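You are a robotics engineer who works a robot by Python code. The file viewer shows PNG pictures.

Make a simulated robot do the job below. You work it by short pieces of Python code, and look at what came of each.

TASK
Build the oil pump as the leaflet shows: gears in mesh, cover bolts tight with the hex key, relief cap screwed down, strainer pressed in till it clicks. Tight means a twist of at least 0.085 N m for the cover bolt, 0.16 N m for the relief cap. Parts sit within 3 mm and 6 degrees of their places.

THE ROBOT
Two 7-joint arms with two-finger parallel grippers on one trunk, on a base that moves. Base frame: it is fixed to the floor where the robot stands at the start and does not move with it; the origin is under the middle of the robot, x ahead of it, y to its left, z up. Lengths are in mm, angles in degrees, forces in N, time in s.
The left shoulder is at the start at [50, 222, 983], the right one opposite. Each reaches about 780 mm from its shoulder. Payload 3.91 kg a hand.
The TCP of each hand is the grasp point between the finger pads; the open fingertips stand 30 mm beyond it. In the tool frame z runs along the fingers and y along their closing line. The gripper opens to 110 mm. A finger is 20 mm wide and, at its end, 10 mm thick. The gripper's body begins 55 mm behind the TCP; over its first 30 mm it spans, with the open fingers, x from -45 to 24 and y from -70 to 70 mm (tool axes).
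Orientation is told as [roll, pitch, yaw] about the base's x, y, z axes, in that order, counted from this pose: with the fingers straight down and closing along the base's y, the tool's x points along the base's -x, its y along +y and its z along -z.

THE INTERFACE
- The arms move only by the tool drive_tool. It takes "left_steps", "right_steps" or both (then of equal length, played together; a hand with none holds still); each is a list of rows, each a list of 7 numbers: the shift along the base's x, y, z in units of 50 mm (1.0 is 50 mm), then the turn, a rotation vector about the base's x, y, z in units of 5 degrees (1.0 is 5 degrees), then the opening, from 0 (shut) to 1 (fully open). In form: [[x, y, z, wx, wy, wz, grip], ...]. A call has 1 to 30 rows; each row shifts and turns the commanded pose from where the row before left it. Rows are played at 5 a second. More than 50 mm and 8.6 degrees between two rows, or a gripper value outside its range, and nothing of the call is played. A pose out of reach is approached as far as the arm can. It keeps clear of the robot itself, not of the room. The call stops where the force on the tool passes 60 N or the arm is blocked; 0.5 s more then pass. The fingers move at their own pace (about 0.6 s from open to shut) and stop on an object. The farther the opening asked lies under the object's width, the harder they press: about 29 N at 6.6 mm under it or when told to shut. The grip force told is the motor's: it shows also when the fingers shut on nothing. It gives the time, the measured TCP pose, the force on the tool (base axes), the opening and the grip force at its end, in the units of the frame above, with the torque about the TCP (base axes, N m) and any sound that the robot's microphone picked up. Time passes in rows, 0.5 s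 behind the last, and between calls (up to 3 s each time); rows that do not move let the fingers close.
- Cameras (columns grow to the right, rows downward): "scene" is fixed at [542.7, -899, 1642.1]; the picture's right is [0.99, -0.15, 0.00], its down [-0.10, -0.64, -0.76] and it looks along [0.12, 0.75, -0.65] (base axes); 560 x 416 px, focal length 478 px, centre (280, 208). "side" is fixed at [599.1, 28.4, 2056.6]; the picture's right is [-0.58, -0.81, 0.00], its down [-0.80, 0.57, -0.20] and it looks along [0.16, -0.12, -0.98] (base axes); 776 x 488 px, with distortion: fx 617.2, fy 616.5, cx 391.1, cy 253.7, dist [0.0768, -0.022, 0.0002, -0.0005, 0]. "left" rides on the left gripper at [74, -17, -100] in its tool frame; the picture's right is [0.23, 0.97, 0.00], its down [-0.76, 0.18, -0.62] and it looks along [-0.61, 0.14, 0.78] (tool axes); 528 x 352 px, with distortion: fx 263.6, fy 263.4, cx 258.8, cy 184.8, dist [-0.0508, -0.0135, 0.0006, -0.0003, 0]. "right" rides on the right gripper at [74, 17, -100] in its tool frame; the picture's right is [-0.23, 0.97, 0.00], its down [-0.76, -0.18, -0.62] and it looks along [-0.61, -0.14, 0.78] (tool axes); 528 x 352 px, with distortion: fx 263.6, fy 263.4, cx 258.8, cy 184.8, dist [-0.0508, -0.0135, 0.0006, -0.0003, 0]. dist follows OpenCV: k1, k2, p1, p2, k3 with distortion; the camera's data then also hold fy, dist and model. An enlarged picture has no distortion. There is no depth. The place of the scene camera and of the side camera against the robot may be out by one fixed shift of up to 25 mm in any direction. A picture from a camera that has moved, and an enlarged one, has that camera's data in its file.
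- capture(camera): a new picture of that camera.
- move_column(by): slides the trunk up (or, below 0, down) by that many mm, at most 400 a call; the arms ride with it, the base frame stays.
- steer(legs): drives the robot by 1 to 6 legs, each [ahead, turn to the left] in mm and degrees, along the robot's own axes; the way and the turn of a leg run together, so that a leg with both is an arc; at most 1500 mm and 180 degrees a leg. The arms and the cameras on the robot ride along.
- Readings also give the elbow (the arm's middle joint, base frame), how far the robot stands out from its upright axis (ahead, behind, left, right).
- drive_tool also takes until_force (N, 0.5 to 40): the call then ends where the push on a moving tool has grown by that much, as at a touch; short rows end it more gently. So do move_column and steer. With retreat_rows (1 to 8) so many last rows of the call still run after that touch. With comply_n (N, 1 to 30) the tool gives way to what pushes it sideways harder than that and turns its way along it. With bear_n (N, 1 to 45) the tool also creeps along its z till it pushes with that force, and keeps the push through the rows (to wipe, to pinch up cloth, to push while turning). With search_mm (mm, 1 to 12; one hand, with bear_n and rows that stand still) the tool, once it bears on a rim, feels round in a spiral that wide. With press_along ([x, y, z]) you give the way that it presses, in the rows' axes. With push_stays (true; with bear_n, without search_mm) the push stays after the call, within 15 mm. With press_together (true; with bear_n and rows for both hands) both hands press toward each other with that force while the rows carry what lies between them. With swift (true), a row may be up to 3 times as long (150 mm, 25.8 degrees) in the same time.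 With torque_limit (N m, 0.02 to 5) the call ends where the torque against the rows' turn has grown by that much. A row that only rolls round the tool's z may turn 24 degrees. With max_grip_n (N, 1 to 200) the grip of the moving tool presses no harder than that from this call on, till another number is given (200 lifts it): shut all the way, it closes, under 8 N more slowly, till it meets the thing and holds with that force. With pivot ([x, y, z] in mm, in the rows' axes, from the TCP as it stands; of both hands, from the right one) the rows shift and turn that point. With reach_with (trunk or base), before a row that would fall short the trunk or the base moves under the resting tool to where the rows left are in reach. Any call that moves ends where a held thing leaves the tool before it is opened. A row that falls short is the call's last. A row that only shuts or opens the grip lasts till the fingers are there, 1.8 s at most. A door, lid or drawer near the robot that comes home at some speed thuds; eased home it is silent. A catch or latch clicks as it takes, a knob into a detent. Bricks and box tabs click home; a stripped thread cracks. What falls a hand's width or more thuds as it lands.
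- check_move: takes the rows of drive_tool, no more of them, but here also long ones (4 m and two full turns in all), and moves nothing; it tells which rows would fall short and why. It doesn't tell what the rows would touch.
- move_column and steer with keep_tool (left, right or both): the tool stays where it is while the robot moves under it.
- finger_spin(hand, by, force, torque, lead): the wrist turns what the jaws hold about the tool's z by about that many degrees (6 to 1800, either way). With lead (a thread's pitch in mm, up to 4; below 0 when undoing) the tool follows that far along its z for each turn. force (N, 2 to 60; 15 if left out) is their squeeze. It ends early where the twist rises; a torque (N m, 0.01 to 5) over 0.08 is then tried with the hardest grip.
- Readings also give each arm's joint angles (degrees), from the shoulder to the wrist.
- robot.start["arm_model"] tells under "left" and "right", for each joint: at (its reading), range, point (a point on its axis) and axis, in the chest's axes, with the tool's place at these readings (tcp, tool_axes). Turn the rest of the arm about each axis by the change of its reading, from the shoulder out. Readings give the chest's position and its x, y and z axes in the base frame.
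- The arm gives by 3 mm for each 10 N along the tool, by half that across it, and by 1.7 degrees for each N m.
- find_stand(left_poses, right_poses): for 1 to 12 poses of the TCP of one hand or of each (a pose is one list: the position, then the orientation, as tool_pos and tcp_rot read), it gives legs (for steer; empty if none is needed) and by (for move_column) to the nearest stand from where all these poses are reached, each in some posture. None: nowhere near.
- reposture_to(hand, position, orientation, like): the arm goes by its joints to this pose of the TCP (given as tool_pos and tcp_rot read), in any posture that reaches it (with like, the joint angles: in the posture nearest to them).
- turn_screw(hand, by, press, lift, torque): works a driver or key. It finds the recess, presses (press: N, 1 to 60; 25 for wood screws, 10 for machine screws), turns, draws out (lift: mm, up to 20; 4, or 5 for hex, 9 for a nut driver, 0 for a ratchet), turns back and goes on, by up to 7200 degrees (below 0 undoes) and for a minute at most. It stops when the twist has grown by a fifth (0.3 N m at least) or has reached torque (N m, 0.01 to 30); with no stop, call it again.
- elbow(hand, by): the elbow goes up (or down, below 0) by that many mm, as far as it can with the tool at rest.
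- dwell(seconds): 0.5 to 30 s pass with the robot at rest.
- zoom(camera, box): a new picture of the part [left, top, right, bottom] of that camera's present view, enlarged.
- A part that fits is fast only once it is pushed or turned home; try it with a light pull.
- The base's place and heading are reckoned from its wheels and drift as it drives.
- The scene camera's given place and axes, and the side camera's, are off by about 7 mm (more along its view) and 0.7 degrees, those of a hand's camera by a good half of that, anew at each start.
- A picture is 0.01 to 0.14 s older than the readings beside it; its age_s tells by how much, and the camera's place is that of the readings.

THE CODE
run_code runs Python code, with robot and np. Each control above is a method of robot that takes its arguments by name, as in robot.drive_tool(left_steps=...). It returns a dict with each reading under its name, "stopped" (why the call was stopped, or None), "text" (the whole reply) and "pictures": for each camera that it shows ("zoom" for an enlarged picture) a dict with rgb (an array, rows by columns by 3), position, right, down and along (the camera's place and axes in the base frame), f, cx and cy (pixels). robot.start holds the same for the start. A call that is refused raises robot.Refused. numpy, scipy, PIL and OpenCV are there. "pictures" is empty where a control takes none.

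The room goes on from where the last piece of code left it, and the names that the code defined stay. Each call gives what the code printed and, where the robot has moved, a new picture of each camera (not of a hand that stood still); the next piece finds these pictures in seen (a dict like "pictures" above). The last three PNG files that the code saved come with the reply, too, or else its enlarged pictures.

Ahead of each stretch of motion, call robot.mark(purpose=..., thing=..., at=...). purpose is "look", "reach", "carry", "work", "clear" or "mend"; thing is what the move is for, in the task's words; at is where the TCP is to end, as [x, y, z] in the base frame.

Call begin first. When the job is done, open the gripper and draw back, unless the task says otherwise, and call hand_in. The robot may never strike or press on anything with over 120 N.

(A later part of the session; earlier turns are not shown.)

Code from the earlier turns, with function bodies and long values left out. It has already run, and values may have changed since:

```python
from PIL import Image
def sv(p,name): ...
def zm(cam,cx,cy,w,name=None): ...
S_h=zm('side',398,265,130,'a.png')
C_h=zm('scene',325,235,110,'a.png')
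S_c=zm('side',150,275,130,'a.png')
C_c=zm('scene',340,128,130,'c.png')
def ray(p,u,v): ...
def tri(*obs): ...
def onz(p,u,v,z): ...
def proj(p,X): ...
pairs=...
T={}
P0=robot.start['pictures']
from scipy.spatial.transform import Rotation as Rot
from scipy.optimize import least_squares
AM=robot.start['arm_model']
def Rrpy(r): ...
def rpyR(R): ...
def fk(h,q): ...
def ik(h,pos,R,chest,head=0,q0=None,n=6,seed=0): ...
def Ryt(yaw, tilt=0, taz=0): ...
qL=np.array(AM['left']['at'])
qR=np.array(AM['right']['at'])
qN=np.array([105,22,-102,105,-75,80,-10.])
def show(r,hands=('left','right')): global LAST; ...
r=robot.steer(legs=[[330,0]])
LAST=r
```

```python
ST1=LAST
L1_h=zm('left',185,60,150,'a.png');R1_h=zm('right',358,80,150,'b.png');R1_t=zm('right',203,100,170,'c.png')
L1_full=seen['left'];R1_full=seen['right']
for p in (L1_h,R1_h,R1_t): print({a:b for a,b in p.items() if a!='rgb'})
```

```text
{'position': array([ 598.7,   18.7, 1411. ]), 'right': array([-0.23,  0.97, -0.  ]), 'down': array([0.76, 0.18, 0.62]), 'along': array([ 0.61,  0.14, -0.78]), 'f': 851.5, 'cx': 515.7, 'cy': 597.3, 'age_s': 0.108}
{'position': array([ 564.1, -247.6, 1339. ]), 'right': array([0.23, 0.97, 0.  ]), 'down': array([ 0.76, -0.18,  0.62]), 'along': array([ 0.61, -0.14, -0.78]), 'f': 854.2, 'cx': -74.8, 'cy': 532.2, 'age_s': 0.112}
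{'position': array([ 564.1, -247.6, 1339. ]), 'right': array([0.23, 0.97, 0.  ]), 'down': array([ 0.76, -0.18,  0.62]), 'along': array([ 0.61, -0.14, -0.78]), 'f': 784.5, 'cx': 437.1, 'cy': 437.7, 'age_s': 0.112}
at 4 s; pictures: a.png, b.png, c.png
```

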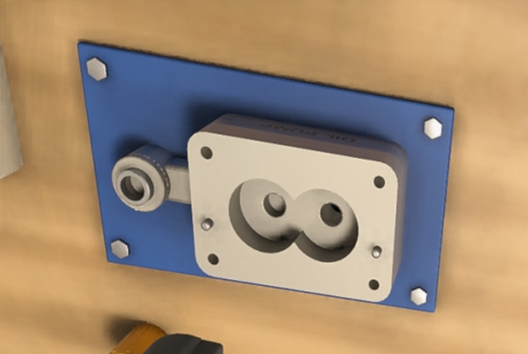

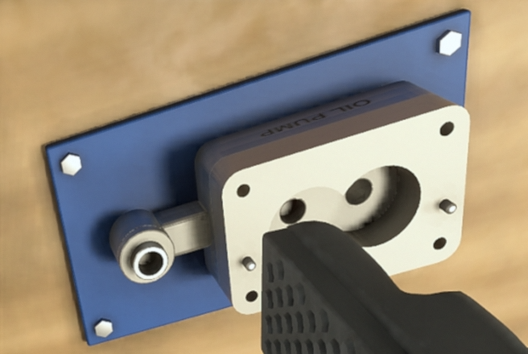

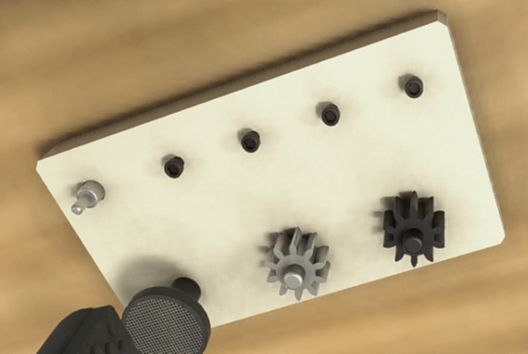

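```python
L1_g=zm('left',352,35,140,'a.png');L1_c=zm('left',325,192,88,'b.png');L1_k=zm('left',415,148,88,'c.png')
```

```text
at 4 s; pictures: a.png, b.png, c.png
```

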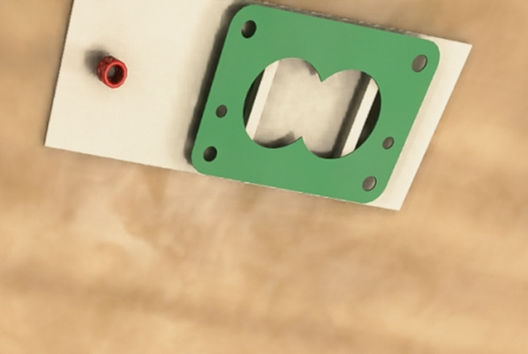

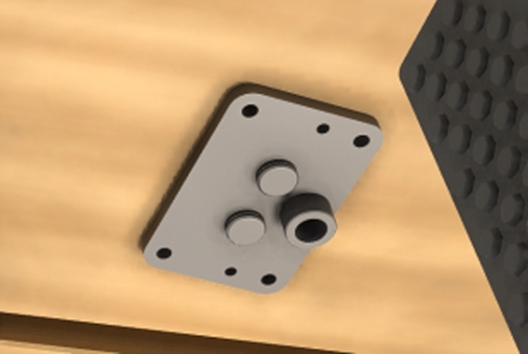

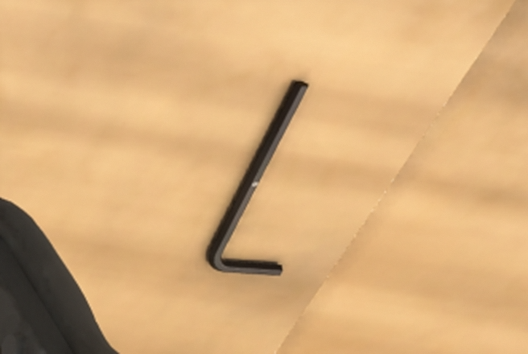

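```python
OBS=[]  # (cam, viewid, pic, name, u, v, sigma)
def add(cam,vid,p,d,s=0.7):
    q={a:b for a,b in p.items() if a!='rgb'}
    for k,(u,v) in d.items(): OBS.append((cam,vid,q,k,u,v,s))
for k,(a,b) in pairs.items():
    s=2.0 if k in('k_long','k_short','plate_c_NR','gpl1','gpl2') else 0.7
    add('side',0,a[0],{k:a[1:]},s);add('scene',0,b[0],{k:b[1:]},s)
add('side',0,S_h,{'plate_FL':(78,306)});add('scene',0,C_h,{'plate_NL':(91.5,96),'plate_FR':(413.5,337)})
add('side',0,S_c,{'cp1':(301,126.5),'cp2':(429,368)});add('scene',0,C_c,{'cp1':(492,236),'cp2':(362.5,241)})
add('left',1,L1_h,{'h_NR':(207,152.5),'h_FR':(213.5,259),'h_NL':(379.5,182),'h_FL':(374,284.5),'pinR_top':(205.5,225.5),'pinL_top':(377,253),'relief':(131,186),'plate_NR':(96,69.5),'plate_FR':(119,250),'plate_NL':(433,128.5),'plate_FL':(419,297)})
add('right',1,R1_h,{'h_NR':(243.5,190.5),'h_FR':(251.5,296.5),'h_NL':(447,129),'h_FL':(439.5,243.5),'pinR_top':(251,265.5),'pinL_top':(452,208.5),'relief':(151,262),'plate_NR':(71,165),'plate_FR':(103.5,329),'plate_NL':(451,43)})
add('right',1,R1_t,{'b1':(414.5,87.5),'b2':(331,115.5),'b3':(251,142.5),'b4':(174.5,168.5),'plunger':(76,209),'dgear':(413.5,246),'igear':(293.5,280.5)},1.0)
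add('left',1,L1_g,{'g_NR':(248.5,29),'g_FR':(210,153.5),'g_NL':(419.5,63),'g_FL':(369.5,184),'g_pR':(221.5,111),'g_pL':(388,143),'spring':(114.5,73)})
add('left',1,L1_c,{'c4':(250,110.5),'c3':(361.5,141),'c1':(164,253.5),'c2':(268.5,279.5),'cp2':(323,128.5),'cp1':(230.5,271.5),'cboss':(311,229.5)})
add('left',1,L1_k,{'k_long':(300,84),'k_short':(282,269.5)},2.0)
ZG=[['h_FR','h_NR','h_FL','h_NL'],['g_FR','g_NR','g_FL','g_NL','g_pR','g_pL'],['c1','c2','c3','c4','cp1','cp2'],['plate_NR','plate_FR','plate_NL','plate_FL'],['b1','b2','b3','b4']]
CAL={c:np.zeros(6) for c in('side','scene','left','right')}
def camR(p): 
    M=np.array([p['right'],p['down'],p['along']],float).T
    U,_,Vt=np.linalg.svd(M);return U@Vt
def app(p,x):
    R=camR(p);q=dict(p);q['position']=np.array(p['position'],float)+R@x[:3]
    R2=R@Rot.from_rotvec(np.radians(x[3:])).as_matrix()
    q['right'],q['down'],q['along']=R2.T;return q
def fix(p,cam): return app(p,CAL[cam])
PT=dict(T)
def ba(verbose=True,vs=(0.3,0.03)):
    global PT,VIEW
    names=sorted({o[3] for o in OBS});views=sorted({(o[0],o[1]) for o in OBS if o[0] in('left','right')})
    for n in names:
        if n not in PT: PT[n]=tri(*[(fix(o[2],o[0]),o[4],o[5]) for o in OBS if o[3]==n])[0]
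    cams=list(CAL);ni={n:i for i,n in enumerate(names)};vi={v:i for i,v in enumerate(views)}
    x0=np.r_[np.concatenate([CAL[c] for c in cams]),np.zeros(6*len(views)),np.concatenate([PT[n] for n in names])]
    pos=np.array([o[2]['position'] for o in OBS],float);RR=np.array([camR(o[2]) for o in OBS])
    f=np.array([o[2]['f'] for o in OBS]);c=np.array([[o[2]['cx'],o[2]['cy']] for o in OBS]);uv=np.array([o[4:6] for o in OBS],float);sg=np.array([o[6] for o in OBS])
    ci=np.array([cams.index(o[0]) for o in OBS]);vj=np.array([vi.get((o[0],o[1]),len(views)) for o in OBS]);pj=np.array([ni[o[3]] for o in OBS])
    pri=np.array([[10,10,10,.6,.6,.6]]*2+[[3,3,3,.4,.4,.4]]*2)
    def F(x):
        C=x[:24].reshape(4,6);V=np.vstack([x[24:24+6*len(views)].reshape(-1,6),np.zeros(6)]);X=x[24+6*len(views):].reshape(-1,3)
        D=C[ci]+V[vj]
        loc=np.einsum('nji,nj->ni',RR,X[pj]-pos)-D[:,:3]
        loc=Rot.from_rotvec(np.radians(D[:,3:])).inv().apply(loc)
        e=(c+f[:,None]*loc[:,:2]/loc[:,2:]-uv)/sg[:,None]
        zz=[(X[[ni[n] for n in g],2]-X[[ni[n] for n in g],2].mean())/0.08 for g in ZG]
        return np.r_[e.ravel(),(C/pri).ravel(),(V[:-1]/np.array([vs[0]]*3+[vs[1]]*3)).ravel(),np.concatenate(zz)]
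    r=least_squares(F,x0,loss='soft_l1',f_scale=2)
    x=r.x
    for i,cn in enumerate(cams): CAL[cn]=x[6*i:6*i+6].copy()
    VIEW={v:x[24+6*i:30+6*i] for v,i in vi.items()}
    for n in names: PT[n]=x[24+6*len(views):].reshape(-1,3)[ni[n]].copy()
    e=r.fun[:2*len(OBS)].reshape(-1,2)
    cov=np.linalg.inv(r.jac.T@r.jac);sd=np.sqrt(np.diag(cov))
    print('rms',np.sqrt((e**2).mean()).round(2),'bad',[(OBS[i][0],OBS[i][1],OBS[i][3],e[i].round(1).tolist()) for i in np.where(np.abs(e).max(1)>2.5)[0]])
    for i,cn in enumerate(cams): print(cn,CAL[cn],sd[6*i:6*i+6])
    if verbose:
        for n in names: print(n,PT[n],sd[24+6*len(views):].reshape(-1,3)[ni[n]])
ba()
```

```text
rms 0.45 bad [('left', 1, 'relief', [0.8, 2.7])]
side [-1.01 13.78 -9.54 -0.31  0.06  0.04] [3.85 4.43 6.28 0.22 0.19 0.22]
scene [-4.37  2.2   5.01 -0.02  0.06 -0.02] [4.12 4.49 6.86 0.14 0.2  0.19]
left [-1.27 -0.19 -4.21  0.22 -0.12  0.02] [2.57 2.29 2.9  0.16 0.19 0.19]
right [1.47 0.61 5.23 0.04 0.03 0.06] [2.45 2.33 3.01 0.23 0.21 0.2 ]
b1 [ 678.09 -284.14  889.52] [3.04 2.8  5.57]
b2 [ 681.83 -332.16  889.52] [3.09 3.04 5.57]
b3 [ 685.46 -380.29  889.52] [3.16 3.31 5.57]
b4 [ 689.3  -428.27  889.51] [3.23 3.62 5.57]
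c1 [1067.6   273.7   853.27] [5.66 4.9  6.01]
c2 [1072.11  329.92  853.27] [5.76 5.32 6.01]
c3 [980.02 337.56 853.27] [5.08 5.25 6.01]
c4 [975.52 281.23 853.27] [4.97 4.81 6.01]
cboss [1025.48  329.16  867.61] [5.39 5.24 5.94]
cp1 [1071.44  309.77  853.26] [5.73 5.17 6.01]
cp2 [977.43 317.46 853.27] [5.03 5.09 6.01]
dgear [ 755.49 -303.69  911.53] [3.34 2.93 5.41]
g_FL [633.74 274.25 861.3 ] [3.32 4.51 5.85]
g_FR [640.58 181.68 861.31] [3.17 3.81 5.85]
g_NL [577.33 269.95 861.3 ] [3.26 4.47 5.85]
g_NR [584.41 177.34 861.31] [3.1  3.77 5.85]
g_pL [613.45 273.58 861.29] [3.29 4.5  5.85]
g_pR [620.63 179.18 861.3 ] [3.14 3.79 5.85]
gpl1 [658.74  93.34 849.16] [3.17 3.38 6.06]
gpl2 [579.62  87.44 849.37] [3.05 3.33 6.06]
h_FL [777.79 -28.06 907.48] [3.4  2.73 5.4 ]
h_FR [ 784.95 -120.38  907.47] [3.42 2.55 5.4 ]
h_NL [721.68 -32.2  907.49] [3.13 2.66 5.4 ]
h_NR [ 728.74 -124.59  907.47] [3.14 2.49 5.4 ]
igear [ 761.29 -378.75  911.64] [3.43 3.33 5.41]
k_long [780.24 462.22 848.29] [4.2  6.2  6.31]
k_short [865.16 509.12 850.14] [4.73 6.66 6.35]
pinL_top [757.55 -28.38 914.74] [3.29 2.69 5.36]
pinR_top [ 764.7  -122.7   914.52] [3.3  2.52 5.35]
plate_FL [797.07  -3.24 856.54] [3.59 2.88 5.82]
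plate_FR [ 811.65 -192.23  856.54] [3.65 2.68 5.82]
plate_NL [698.7  -10.63 856.53] [3.13 2.81 5.82]
plate_NR [ 712.99 -199.59  856.54] [3.15 2.58 5.82]
plate_c_NR [ 703.11 -211.05  851.52] [3.18 2.67 5.98]
plunger [ 693.33 -484.58  906.73] [3.3  3.99 5.48]
relief [ 759.97 -168.93  895.81] [3.31 2.55 5.51]
spring [617.23 114.75 878.11] [3.02 3.35 5.69]
strainer [ 767.01 -458.99  929.28] [3.54 3.84 5.3 ]
at 4 s; pictures: none, as the robot has not moved
```

```python
chest=np.array([333.7,0,1083])
q0=np.array(LAST['right_joint angles'])
o=ik('right',[756,-304,1040],Ryt(-90),chest,q0=qN,n=1)[0];print(o)
for s in np.linspace(0,1,9):
    q=q0+(o[2]-q0)*s;a,b,pts=fk('right',q);print((a+chest).round(0),b[:,2].round(2),(pts[3]+chest).round(0))
```

```text
(np.False_, np.float64(-14.225282248036436), array([ 123.02,   59.54, -105.02,   99.59,  -71.5 ,  100.77,  -50.39]), array([ 526.9 , -468.99, 1169.99]))
[ 638. -265. 1240.] [-0.  0. -1.] [ 419. -411. 1312.]
[ 622. -354. 1232.] [ 0.1   0.11 -0.99] [ 365. -450. 1274.]
[ 610. -419. 1193.] [ 0.16  0.24 -0.96] [ 336. -483. 1220.]
[ 616. -449. 1139.] [ 0.18  0.36 -0.91] [ 336. -506. 1163.]
[ 642. -442. 1087.] [ 0.14  0.46 -0.88] [ 362. -518. 1116.]
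[ 678. -408. 1050.] [ 0.07  0.48 -0.87] [ 407. -520. 1090.]
[ 713. -362. 1033.] [-0.01  0.42 -0.91] [ 458. -511. 1092.]
[ 738. -322. 1030.] [-0.03  0.25 -0.97] [ 501. -494. 1120.]
[ 756. -304. 1040.] [ 0.  0. -1.] [ 527. -469. 1170.]
at 4 s; pictures: none, as the robot has not moved
```

```python
robot.mark(purpose='reach',thing='drive gear',at=[756,-304,1030])
r=robot.reposture_to(hand='right',position=[756,-304,1030],orientation=[0,0,-90],like=o[2].round(0).tolist());show(r)
print(r['right_elbow'],r['chest position'])
```

```text
left [673.5, 37.2, 1309.4] [0.0, -0.1, 0.2] F [-0.3, 0.2, -0.1] T [-0.02, -0.02, 0.01] gap 109.9 0.0 q [160.0, 2.0, -122.0, 54.0, -20.0, 115.0, -133.0]
right [757.4, -304.2, 1028.9] [-0.3, 0.0, -90.0] F [-0.3, -1.1, -1.4] T [0.02, 0.0, 0.0] gap 110.1 0.0 q [118.0, 61.0, -100.0, 100.0, -74.0, 102.0, -50.0]
[531.0, -469.9, 1157.1] [334.1, 0.7, 1083.5]
at 9 s; pictures: scene, right, side
```

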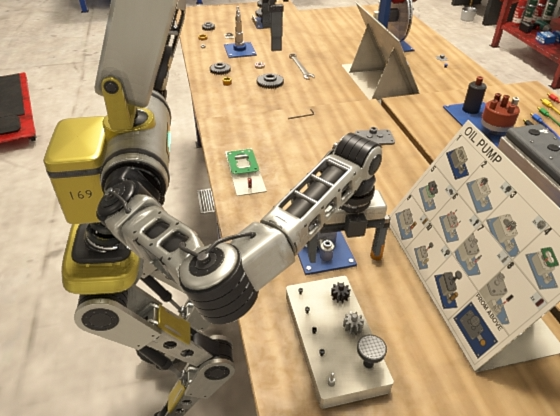

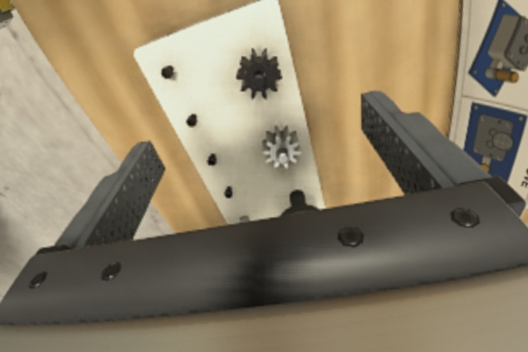

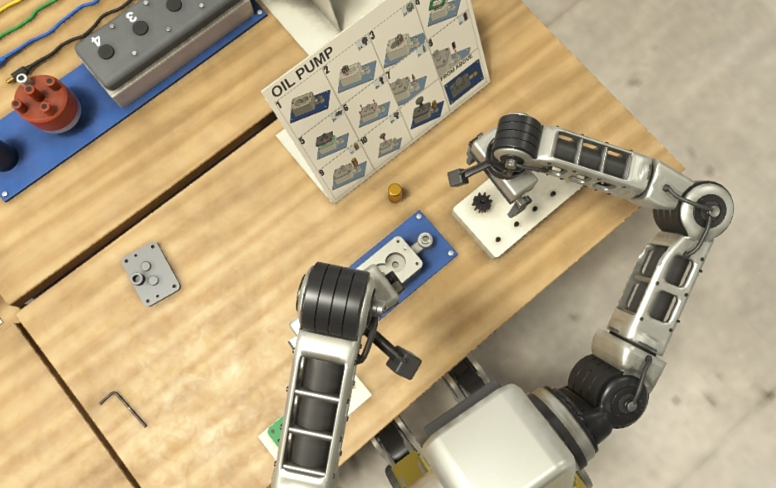

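```python
R2_g=zm('right',270,110,200,'a.png');R2_b=zm('right',200,135,230,'b.png');R2_d=zm('right',260,74,88,'c.png')
R2_full=seen['right'];ST2=LAST
Rt=Rrpy(LAST['right_tcp_rot']);print(Rt.T@(R2_full['position']-np.array(LAST['right_tool_pos'])),(Rt.T@camR(R2_full)).round(4).tolist())
for st,p,h in ((robot.start,P0['right'],'right'),(ST1,R1_full,'right'),(robot.start,P0['left'],'left'),(ST1,L1_full,'left')):
    Rt=Rrpy(st[h+'_tcp_rot']);print(h,Rt.T@(p['position']-np.array(st[h+'_tool_pos'])),(Rt.T@camR(p)).round(4).tolist())
```

```text
[  75.3    15.57 -100.88] [[-0.2274, -0.762, -0.6064], [0.9738, -0.1793, -0.1399], [-0.0021, -0.6223, 0.7828]]
right [ 75.47  15.9  -98.27] [[-0.2278, -0.7593, -0.6096], [0.9737, -0.1779, -0.1423], [-0.0003, -0.626, 0.7799]]
right [ 74.74  16.23 -98.27] [[-0.2267, -0.76, -0.6091], [0.974, -0.1777, -0.1408], [-0.0012, -0.6252, 0.7805]]
left [  73.95  -17.47 -101.43] [[0.2279, -0.7622, -0.6059], [0.9737, 0.1787, 0.1415], [0.0004, -0.6222, 0.7829]]
left [  74.29  -18.14 -101.83] [[0.2276, -0.7621, -0.6061], [0.9738, 0.1794, 0.14], [0.002, -0.622, 0.783]]
at 9 s; pictures: a.png, b.png, c.png
```

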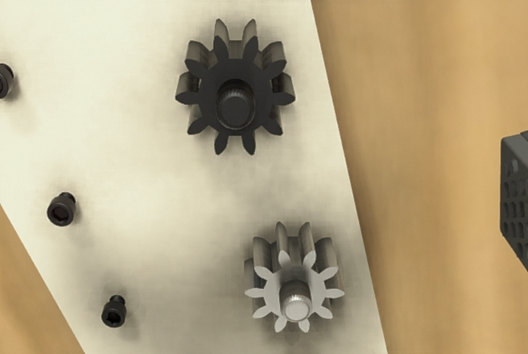

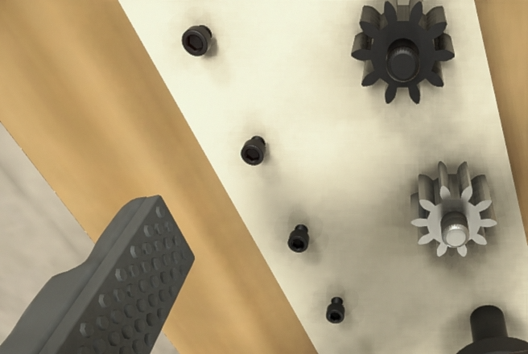

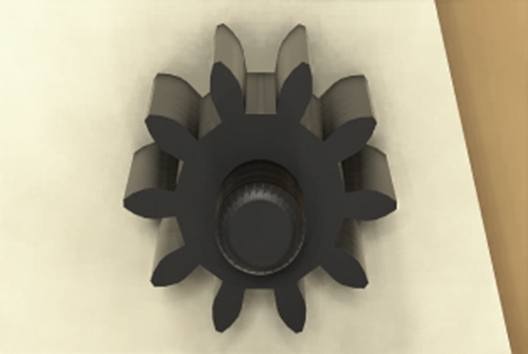

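```python
add('right',2,R2_d,{'dgear':(260,231)},1.5)
add('right',2,R2_g,{'igear':(295.5,309.5),'b2':(60.5,213),'b3':(113.5,315)},1.0)
add('right',2,R2_b,{'b1':(196,42),'b4':(334.5,313)},1.0)
ba(False)
for n in('dgear','igear','b1','b2','b3','b4','h_FL','h_NR','h_NL','h_FR'):print(n,PT[n])
print(VIEW)
def fitc(P):
    P=np.array(P)[:,:2];A=np.c_[2*P,np.ones(len(P))];s=np.linalg.lstsq(A,(P**2).sum(1),rcond=None)[0]
    r=np.sqrt(s[2]+s[:2]@s[:2]);return s[:2],r,np.std(np.linalg.norm(P-s[:2],axis=1))
tipsD=[(218,63),(304,63),(375,120),(396,203.5),(364,283),(301,331),(218,331),(155,283),(124,203),(146,119)]
p=fix(R2_d,'right')
for dz in (0,6,8,10,12,14):
    Q=np.array([onz(p,u,v,PT['dgear'][2]-dz) for u,v in tipsD]);c,rr,s=fitc(Q)
    print(dz,c,rr,s,(np.degrees(np.arctan2(*(Q[:,:2]-c).T[::-1]))%36).round(1))
zm('scene',347,305,94,'a.png');zm('side',497,190,130,'b.png')
```

```text
rms 0.46 bad [('left', 1, 'relief', [0.7, 2.7])]
side [-1.73 13.8  -7.56 -0.18 -0.1  -0.05] [3.54 4.22 3.87 0.21 0.16 0.21]
scene [-0.04  1.    8.07  0.01  0.06 -0.2 ] [3.   3.2  3.25 0.13 0.19 0.17]
left [-1.14  1.96 -1.52  0.06 -0.04 -0.08] [1.89 2.09 2.24 0.15 0.17 0.19]
right [ 3.38  2.74  8.24 -0.13  0.19  0.01] [1.18 2.01 2.13 0.2  0.19 0.19]
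dgear [ 760.54 -301.56  911.91]
igear [ 766.33 -376.67  912.51]
b1 [ 683.29 -282.12  889.66]
b2 [ 687.07 -330.16  889.66]
b3 [ 690.89 -378.14  889.65]
b4 [ 694.76 -426.    889.64]
h_FL [782.2  -26.38 908.03]
h_NR [ 733.41 -122.88  908.01]
h_NL [726.16 -30.67 908.02]
h_FR [ 789.54 -118.54  908.01]
{('left', 1): array([-0.01,  0.02, -0.01,  0.  , -0.  , -0.  ]), ('right', 1): array([0.04, 0.  , 0.01, 0.  , 0.  , 0.  ]), ('right', 2): array([-0.01,  0.02,  0.04, -0.  ,  0.  , -0.  ])}
0 [ 761.37 -298.04] 18.153059387699486 0.13476613597142995 [22.2 23.1 22.1 23.1 22.7 23.5 22.2 23.1 22.7 23.3]
6 [ 760.98 -299.77] 18.66429233084237 0.1385614680338608 [22.2 23.1 22.1 23.1 22.7 23.5 22.2 23.1 22.7 23.3]
8 [ 760.85 -300.34] 18.834703311888514 0.1398265787213608 [22.2 23.1 22.1 23.1 22.7 23.5 22.2 23.1 22.7 23.3]
10 [ 760.72 -300.92] 19.00511429292425 0.1410916894088754 [22.2 23.1 22.1 23.1 22.7 23.5 22.2 23.1 22.7 23.3]
12 [ 760.59 -301.49] 19.175525273968073 0.14235680009636056 [22.2 23.1 22.1 23.1 22.7 23.5 22.2 23.1 22.7 23.3]
14 [ 760.46 -302.07] 19.34593625500472 0.14362191078388004 [22.2 23.1 22.1 23.1 22.7 23.5 22.2 23.1 22.7 23.3]
at 9 s; pictures: a.png, b.png
```

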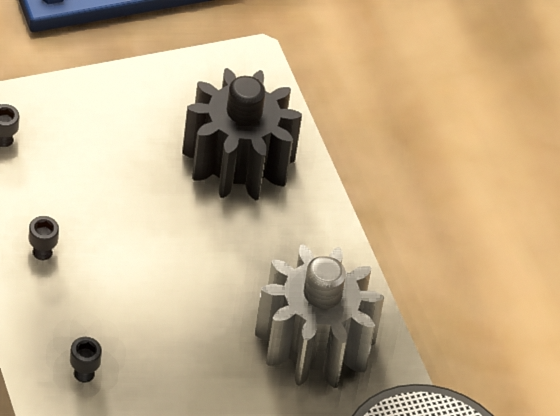

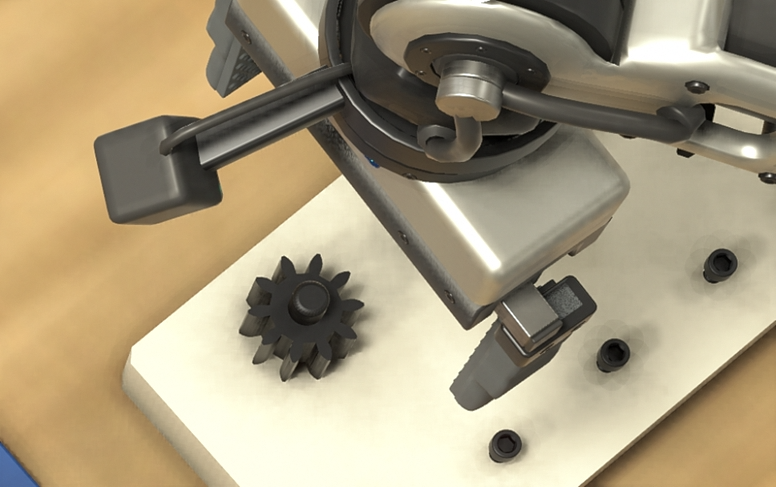

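```python
from PIL import ImageDraw
def ov(p,pts,name,lines=(),sc=1.5):
    im=Image.fromarray(np.asarray(p['rgb']).astype(np.uint8));im=im.resize((int(im.width*sc),int(im.height*sc)),Image.BICUBIC);d=ImageDraw.Draw(im)
    for X in pts:
        u,v=(proj(p,X)+.5)*sc-.5;d.line([u-4,v,u+4,v],fill=(255,0,0));d.line([u,v-4,u,v+4],fill=(255,0,0))
    for L in lines:
        d.line([tuple((proj(p,X)+.5)*sc-.5) for X in L],fill=(0,255,255))
    im.save(name)
Rt=Rrpy(LAST['right_tcp_rot']);tp=np.array(LAST['right_tool_pos'])
def fing(tp,Rt,g): return [[tp+Rt@np.array(v) for v in([10,s*g/2,0],[10,s*g/2,30],[-10,s*g/2,30],[-10,s*g/2,0])] for s in(1,-1)]+[[tp+Rt@np.array(v) for v in([0,s*g/2,0],[0,s*g/2,30])] for s in(1,-1)]
R2_f1=zm('right',385,125,130);R2_f2=zm('right',140,175,130)
ov(fix(R2_f1,'right'),[],'a.png',fing(tp,Rt,110));ov(fix(R2_f2,'right'),[],'b.png',fing(tp,Rt,110))
C2_f=zm('scene',372,235,94);ov(fix(C2_f,'scene'),[],'c.png',fing(tp,Rt,110))
```

```text
at 9 s; pictures: a.png, b.png, c.png
```

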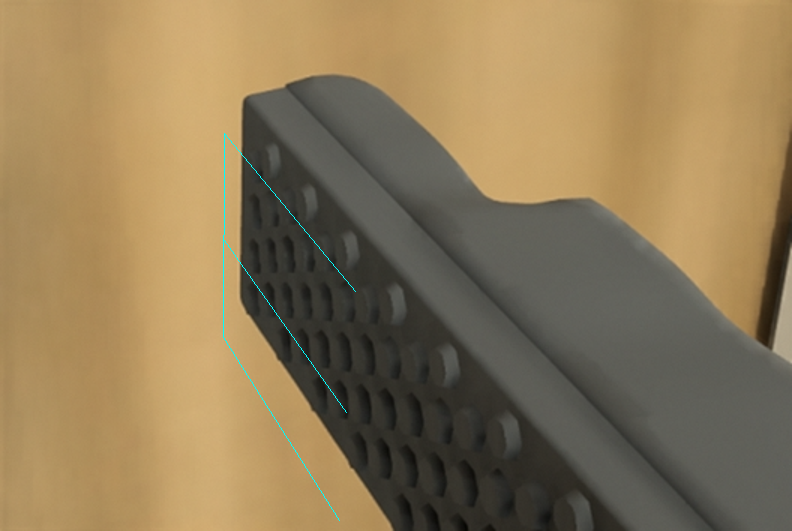

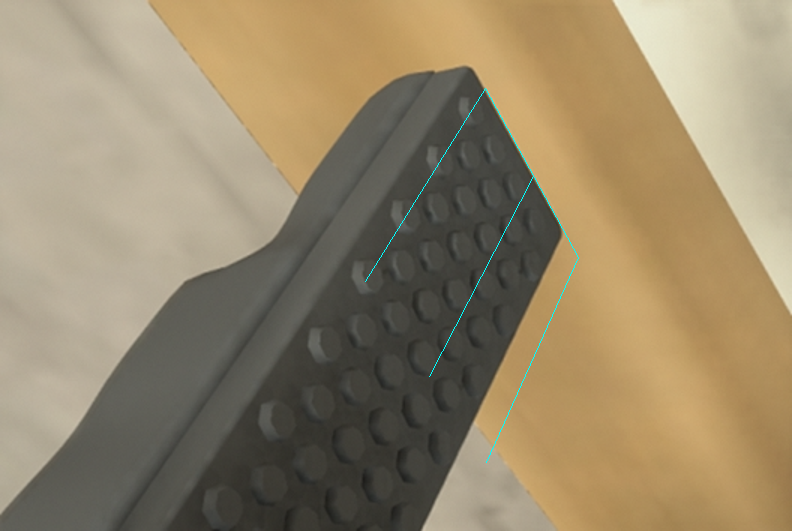

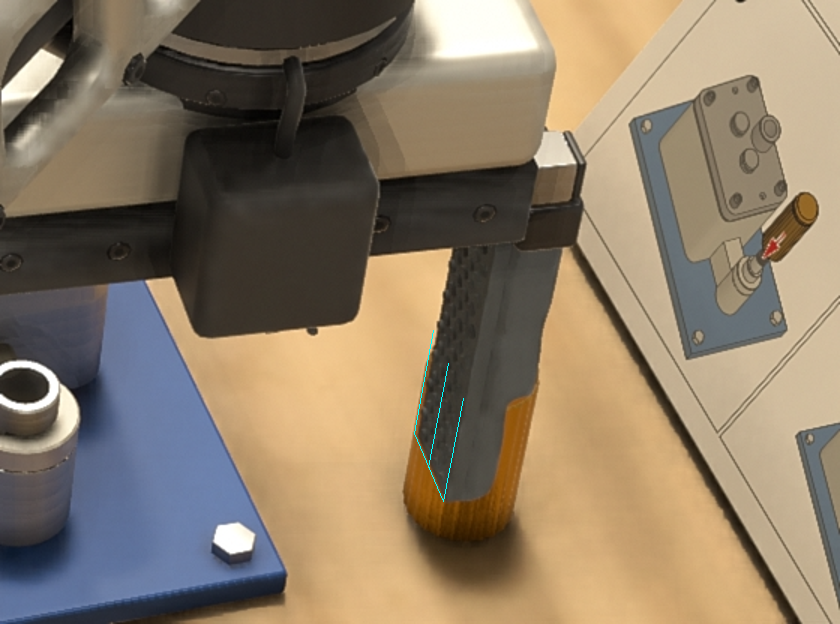

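```python
def s2(uv,sc=1.5): return ((uv[0]+.5)/sc-.5,(uv[1]+.5)/sc-.5)
FO={'right':[(R2_f1,s2((243,95)),[10,1,30]),(R2_f1,s2((240,299)),[-10,1,30]),(R2_f2,s2((470,66)),[10,-1,30]),(R2_f2,s2((564,233)),[-10,-1,30])]}
Mnom={'right':np.array([[-0.2274,-0.7605,-0.6083],[0.9738,-0.1783,-0.141],[-0.001,-0.6243,0.7812]]),'left':np.array([[0.2277,-0.7615,-0.6065],[0.9738,0.179,0.141],[0.001,-0.623,0.7823]])}
for h in Mnom:
    U,_,Vt=np.linalg.svd(Mnom[h]);Mnom[h]=U@Vt
def solveM(h,g,freeR=False):
    Rc=Mnom[h]@Rot.from_rotvec(np.radians(CAL[h][3:])).as_matrix()
    def F(x):
        e=[];R=Rc@Rot.from_rotvec(np.radians(x[3:6])).as_matrix()
        for p,uv,v in FO[h]:
            X=np.array([v[0]*x[6]/10,v[1]*g/2,v[2]]);l=R.T@(X-x[:3])
            e+=[p['cx']+p['f']*l[0]/l[2]-uv[0],p['cy']+p['f']*l[1]/l[2]-uv[1]]
        return np.r_[e,x[3:6]/(0.5 if freeR else 0.001),(x[6]-10)/0.5]
    r=least_squares(F,[74,17,-100,0,0,0,10]);return r.x,r.fun
for g in(110,111,112):
    print(g,*solveM('right',g));print(g,*solveM('right',g,True))
L2_f1=zm('left',140,140,130,'a.png');L2_f2=zm('left',380,185,130,'b.png')
```

```text
110 [ 63.68  16.48 -94.13   0.    -0.     0.     9.56] [ 0.53  1.77  0.26  2.19 -0.05 -2.29 -0.87 -2.    0.01 -0.01  0.06 -0.88]
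110 [ 63.86  16.31 -94.09  -0.05   0.02   0.31   9.57] [-0.13 -0.16  0.14  0.25  0.13 -0.02 -0.14 -0.07 -0.1   0.05  0.61 -0.87]
111 [ 64.26  16.63 -95.26   0.    -0.     0.     9.65] [ 0.54  1.78  0.26  2.18 -0.04 -2.28 -0.88 -2.01  0.01 -0.01  0.06 -0.71]
111 [ 64.43  16.46 -95.22  -0.05   0.02   0.31   9.65] [-0.13 -0.14  0.15  0.24  0.14 -0.01 -0.15 -0.08 -0.1   0.04  0.61 -0.7 ]
112 [ 64.84  16.78 -96.39   0.    -0.     0.     9.73] [ 0.54  1.8   0.27  2.16 -0.04 -2.27 -0.88 -2.02  0.01 -0.01  0.06 -0.54]
112 [ 65.    16.61 -96.35  -0.04   0.02   0.3    9.74] [-0.14 -0.13  0.15  0.23  0.14 -0.   -0.16 -0.09 -0.09  0.04  0.61 -0.53]
at 9 s; pictures: a.png, b.png
```

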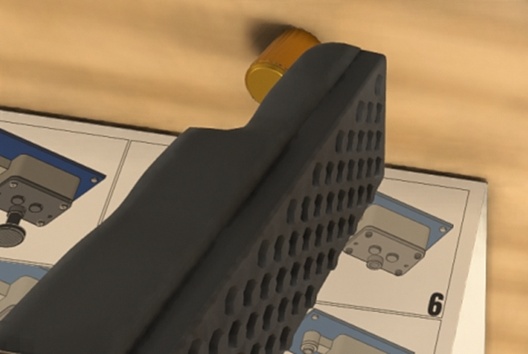

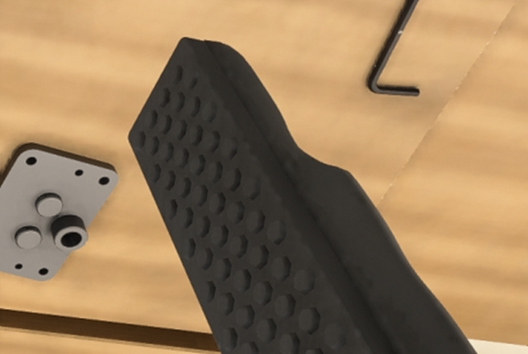

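```python
FO['left']=[(L2_f1,(385.5,54.5),[10,-1,30]),(L2_f1,(383.5,171),[-10,-1,30]),(L2_f2,(183,37),[10,1,30]),(L2_f2,(128,136),[-10,1,30])]
MT={}
def setM(h,g):
    x,e=solveM(h,g,True)
    Rc=Mnom[h]@Rot.from_rotvec(np.radians(CAL[h][3:])).as_matrix()@Rot.from_rotvec(np.radians(x[3:6])).as_matrix()
    MT[h]=(x[:3],Rc);print(h,x,e)
setM('right',111);setM('left',111)
def tcp(h,p=None):
    if p is None: p=robot.capture(camera=h)['pictures'][h]
    q=fix(p,h);R=camR(q)@MT[h][1].T
    return q['position']-R@MT[h][0],R
GR={'left':1.0,'right':1.0}
def mkrows(start,wps,g0,v=40,w=7.0,ease=True):
    # start=(pos,R); wps=[(pos,R,gap_mm or None)]; one smooth run through the waypoints
    P=[np.array(start[0],float)];Rs=[start[1]];G=[g0]
    for p,R,g in wps:
        P.append(np.array(p,float));Rs.append(Rs[-1] if R is None else R);G.append(G[-1] if g is None else g/110)
    rv=[Rot.from_matrix(Rs[i+1]@Rs[i].T).as_rotvec() for i in range(len(wps))]
    vv=np.broadcast_to(v,len(wps))
    L=np.array([max(np.linalg.norm(P[i+1]-P[i])/vv[i],np.degrees(np.linalg.norm(rv[i]))/w,1e-3) for i in range(len(wps))])
    S=np.r_[0,np.cumsum(L)];tot=S[-1]
    n=max(1,int(np.ceil(tot+(1.2 if ease and tot>1 else 0))))
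    wt=np.ones(n)
    if ease and n>2: wt[0]=.5;wt[-1]=.35
    s=np.cumsum(wt)/wt.sum()*tot
    rows=[];pp,RR=P[0],Rs[0]
    for si in s:
        i=min(np.searchsorted(S,si-1e-9)-1,len(wps)-1);i=max(i,0);a=min((si-S[i])/L[i],1)
        p=P[i]+a*(P[i+1]-P[i]);R=Rot.from_rotvec(rv[i]*a).as_matrix()@Rs[i];g=G[i]+a*(G[i+1]-G[i])
        rows.append([*((p-pp)/50),*(np.degrees(Rot.from_matrix(R@RR.T).as_rotvec())/5),float(np.clip(g,0,1))]);pp,RR=p,R
    return [[float(x) for x in r] for r in rows]
def run(h,rows,**kw):
    r=robot.drive_tool(**{h+'_steps':rows},**kw);GR[h]=rows[-1][6];show(r,(h,));return r
def go(h,wps,v=40,w=7.0,check=False,start=None,**kw):
    st=start or tcp(h);rows=mkrows(st,wps,GR[h],v,w)
    if check: print(len(rows),robot.check_move(**{h+'_steps':rows})['text']);return
    r=run(h,rows,**kw);p,R=tcp(h);print('   true',p,rpyR(R));return r
def grip(h,gap,n=3,**kw): return run(h,[[0,0,0,0,0,0,gap/110]]*n,**kw)
for h in('left','right'):
    p,R=tcp(h);print(h,p,rpyR(R),LAST[h+'_tool_pos'],LAST[h+'_tcp_rot'])
robot.mark(purpose='reach',thing='drive gear',at=[760.5,-301.5,955])
go('right',[([760.5,-301.5,955],Ryt(-90),26)],v=25)
R3_f=zm('right',265,120,130,'a.png')
```

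```text
right [ 64.43  16.46 -95.22  -0.05   0.02   0.31   9.65] [-0.13 -0.14  0.15  0.24  0.14 -0.01 -0.15 -0.08 -0.1   0.04  0.61 -0.7 ]
left [  72.99  -20.09 -103.68   -0.06   -0.3    -0.26    9.32] [ 0.21 -1.09 -0.19  1.22 -0.53  0.81  0.52 -0.91 -0.12 -0.6  -0.53 -1.37]
left [ 672.62   38.76 1309.83] [0.29 0.08 0.18] [673.5, 37.2, 1309.4] [0.0, -0.1, 0.2]
right [ 758.24 -300.87 1029.6 ] [ -0.4    0.23 -89.78] [757.4, -304.2, 1028.9] [-0.3, 0.0, -90.0]
right [758.5, -303.9, 954.7] [0.5, -0.1, -90.3] F [0.3, -0.4, 0.4] T [0.01, -0.01, -0.01] gap 26.0 0.0 q [112.0, 63.0, -105.0, 105.0, -80.0, 91.0, -49.0]
  > right joints allow a turn about the tool's z of: [220.0, -120.0]
   true [ 761.25 -301.75  954.87] [  0.29   0.03 -90.01]
at 10 s; pictures: scene, right, side, a.png
```

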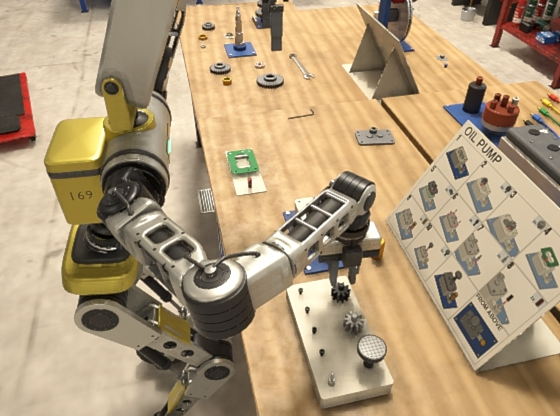

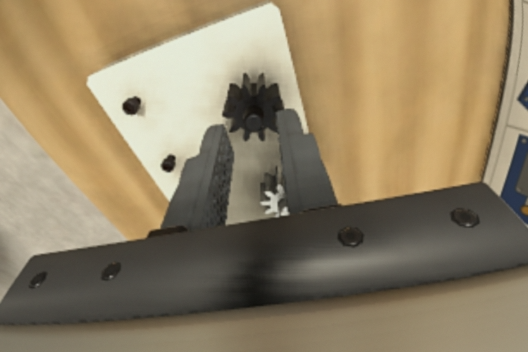

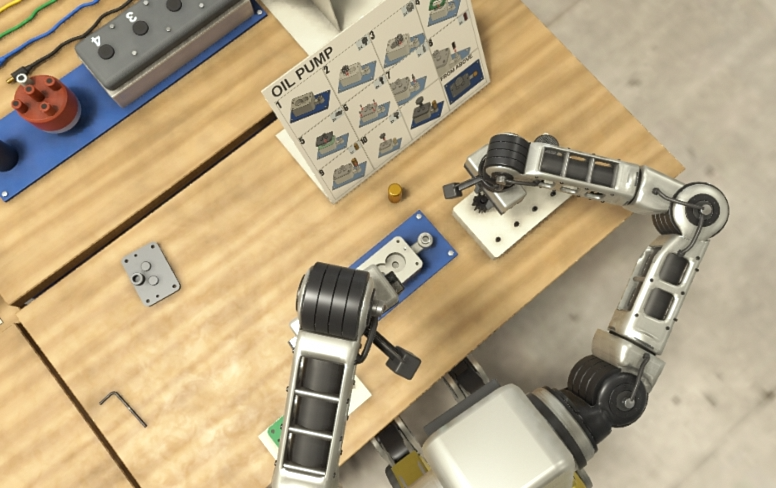

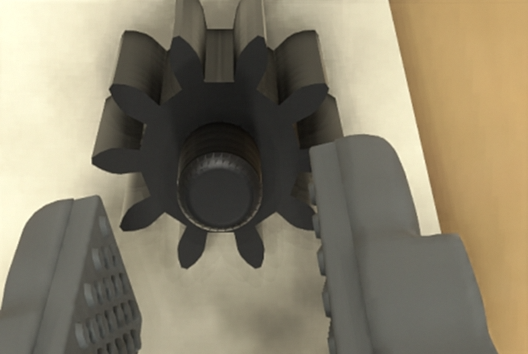

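```python
p,R=tcp('right')
def circ(c,r,z=None,n=40): 
    return [np.array([c[0]+r*np.cos(a),c[1]+r*np.sin(a),c[2] if z is None else z]) for a in np.linspace(0,2*np.pi,n)]
def teeth(c,ph,z,r=19.2): return [np.array([c[0]+r*np.cos(a),c[1]+r*np.sin(a),z]) for a in np.radians(ph+36*np.arange(10))]
d=PT['dgear']
R3_f=zm('right',255,125,110)
ov(fix(R3_f,'right'),[d]+teeth(d,22.7,d[2]-12),'a.png',fing(p,R,27)+[circ(d,6,d[2]-12)])
C3_f=zm('scene',343,283,94);ov(fix(C3_f,'scene'),[d]+teeth(d,22.7,d[2]-12),'b.png',fing(p,R,27))
R3_b=zm('right',150,135,130);ov(fix(R3_b,'right'),[PT['b1'],PT['b2']],'c.png')
```

```text
at 10 s; pictures: a.png, b.png, c.png
```

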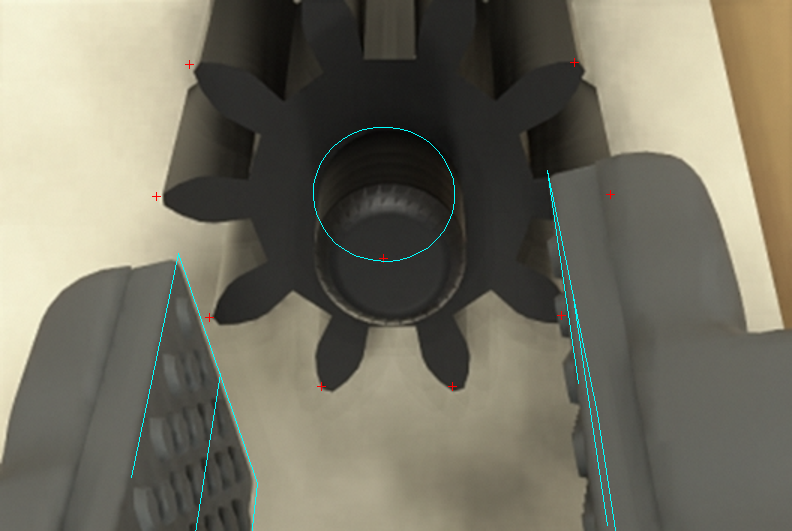

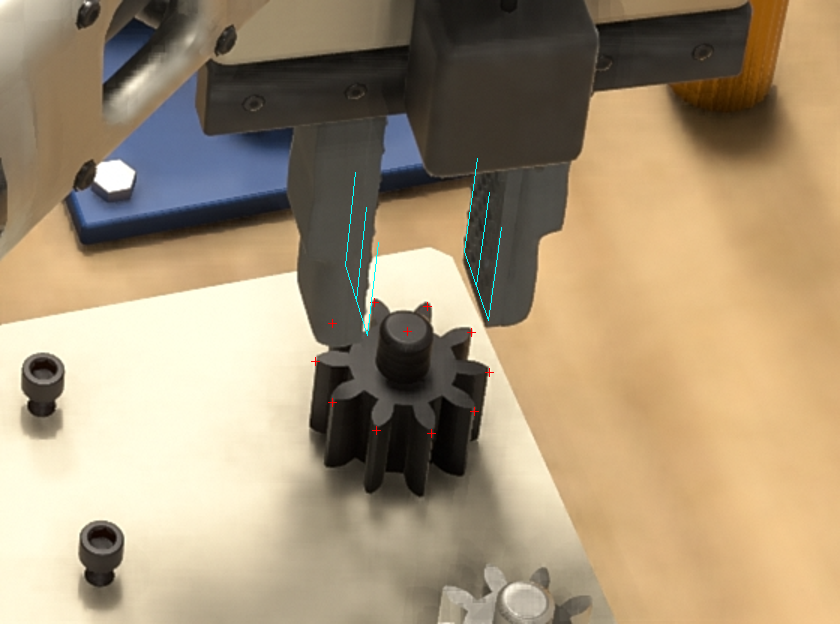

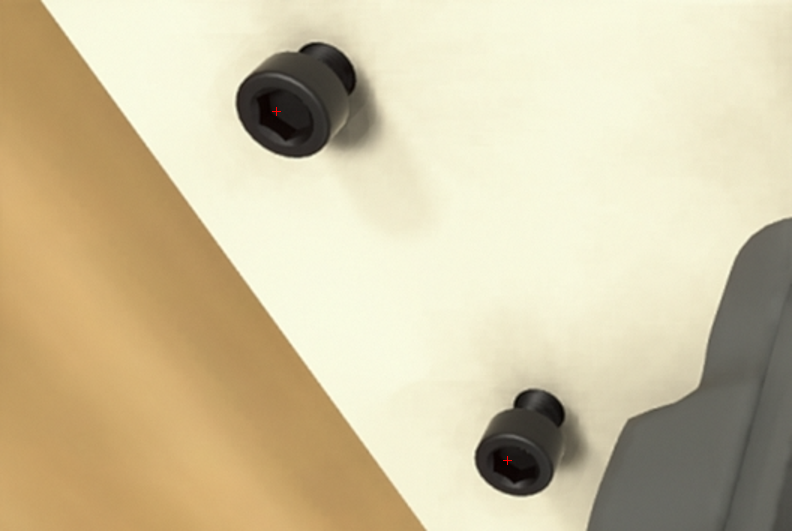

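```python
add('right',3,R3_b,{'b1':s2((282,114)),'b2':s2((514,464))},1.5)
add('right',3,R3_f,{'dgear':s2((391,262))},1.5)
add('scene',0,C3_f,{'dgear':s2((405,329)),'b1':s2((43,370)),'b2':s2((102,538)),'plate_NR':s2((114,178))},0.7)
add('scene',0,C2_f,{'plate_FR':s2((234,540))},0.7)
ba(False);setM('right',111);setM('left',111)
print(VIEW)
for n in('dgear','igear','b1','b2','h_FL','h_NR','h_NL','h_FR'):print(n,PT[n])
p,R=tcp('right');print(p,rpyR(R))
d=PT['dgear']
robot.mark(purpose='reach',thing='drive gear',at=[d[0],d[1],d[2]+20])
go('right',[([d[0],d[1],d[2]+20],Ryt(-90),20)],v=12)
```

```text
rms 0.48 bad [('left', 1, 'relief', [0.7, 2.8])]
side [-1.41 13.88 -7.96 -0.17 -0.12 -0.03] [3.3  4.15 3.37 0.2  0.15 0.21]
scene [-0.45  0.28  7.53 -0.02  0.08 -0.2 ] [2.94 3.03 2.75 0.13 0.19 0.16]
left [-1.18  2.16 -1.64  0.05 -0.05 -0.06] [1.72 2.09 2.23 0.14 0.17 0.18]
right [ 2.63  2.63  8.17 -0.17  0.27  0.05] [1.04 1.97 2.1  0.17 0.18 0.19]
right [ 64.54  16.3  -95.2   -0.04   0.     0.28   9.66] [-0.09 -0.13  0.09  0.22  0.13 -0.02 -0.14 -0.05 -0.09  0.01  0.56 -0.69]
left [  73.01  -20.08 -103.67   -0.06   -0.3    -0.28    9.32] [ 0.21 -1.09 -0.18  1.22 -0.53  0.81  0.52 -0.92 -0.11 -0.59 -0.56 -1.36]
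{('left', 1): array([-0.01,  0.02, -0.02,  0.  , -0.  , -0.  ]), ('right', 1): array([ 0.03,  0.  ,  0.02,  0.  , -0.  ,  0.  ]), ('right', 2): array([ 0.2 ,  0.08,  0.06, -0.01,  0.01, -0.  ]), ('right', 3): array([-0.21, -0.05, -0.02,  0.  , -0.01,  0.  ])}
dgear [ 760.4  -301.37  912.66]
igear [ 766.33 -376.69  912.79]
b1 [ 683.36 -282.11  890.05]
b2 [ 687.22 -330.15  890.06]
h_FL [782.37 -26.38 908.26]
h_NR [ 733.54 -122.9   908.24]
h_NL [726.31 -30.66 908.25]
h_FR [ 789.69 -118.56  908.25]
[ 760.74 -301.59  954.88] [  0.31   0.01 -90.02]
right [758.7, -304.5, 936.5] [0.3, 0.0, -90.4] F [-0.7, -1.5, 6.8] T [0.01, 0.09, 0.06] gap 20.4 0.4 q [109.0, 64.0, -106.0, 106.0, -82.0, 89.0, -48.0]
  > right joints allow a turn about the tool's z of: [220.0, -120.0]
   true [ 758.88 -301.11  935.33] [  0.11  -0.06 -90.03]
at 11 s; pictures: scene, right, side
```

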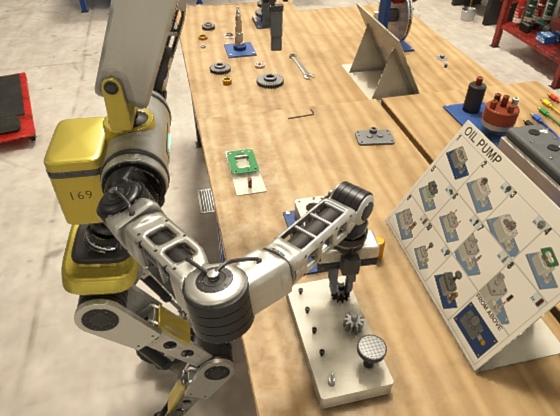

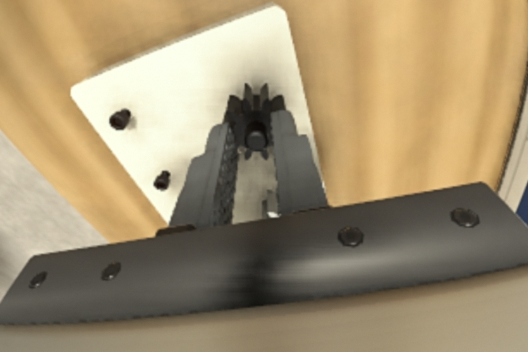

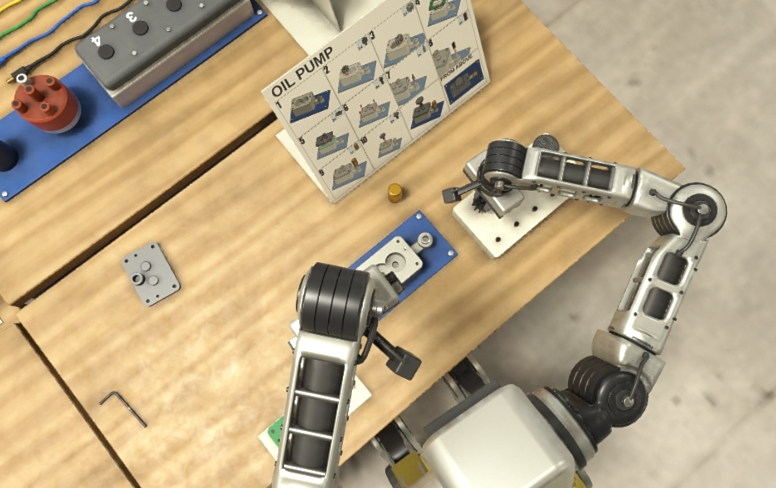

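```python
p,R=tcp('right')
R4_f=zm('right',255,125,110)
ov(fix(R4_f,'right'),[d]+teeth(d,22.7,d[2]-12),'a.png',fing(p,R,21.4)+[circ(d,6,d[2]-12)])
C4_f=zm('scene',343,288,94);ov(fix(C4_f,'scene'),[d]+teeth(d,22.7,d[2]-12),'b.png',fing(p,R,21.4),sc=2)
C4_f=zm('scene',341,291,45);sv(C4_f,'c.png');print(C4_f['f'])
```

```text
5943.2
at 11 s; pictures: a.png, b.png, c.png
```

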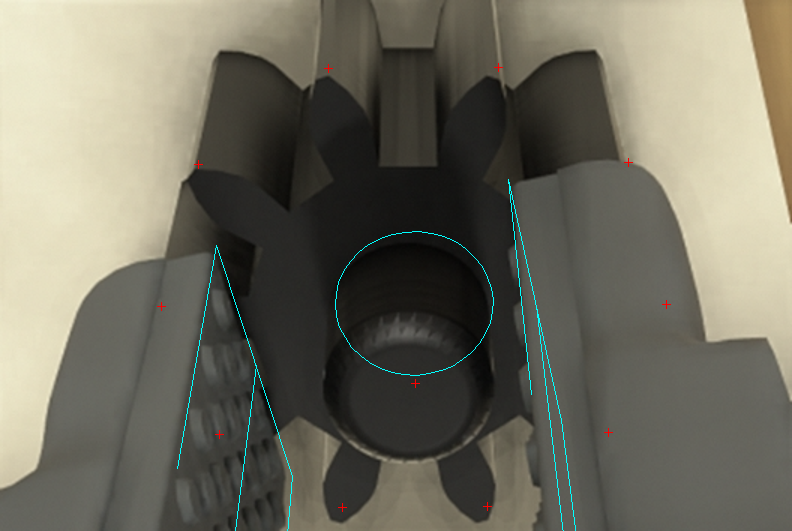

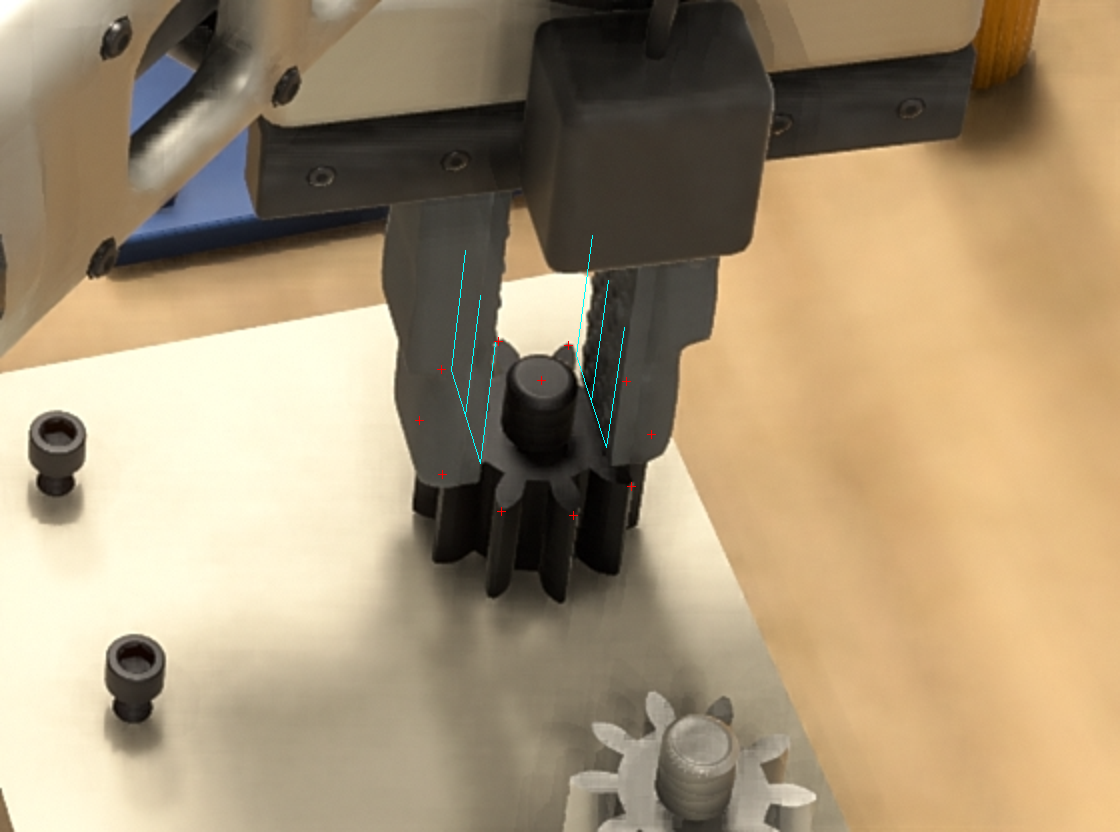

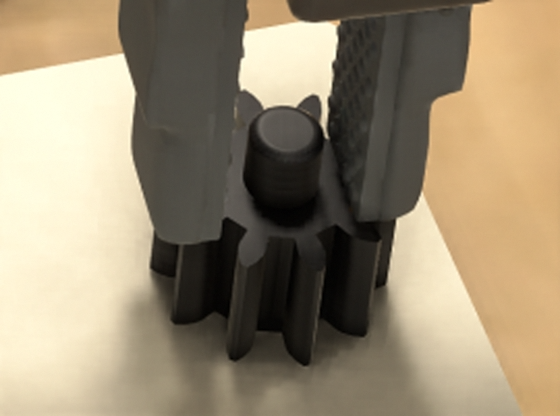

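```python
R4_b=zm('right',145,148,130);ov(fix(R4_b,'right'),[PT['b1'],PT['b2']],'a.png')
r=robot.capture(camera='right');print(r['text']);print(r['pictures']['right']['position'],R4_f['position'],R4_b['position'])
print(R3_f['position'],R2_full['position'])
```

```text
taken
[ 774.1 -228.9 1035.2] [ 774.1 -228.9 1035.2] [ 774.1 -228.9 1035.2]
[ 775.6 -229.5 1054.9] [ 773.5 -228.9 1129.7]
at 11 s; pictures: a.png
```

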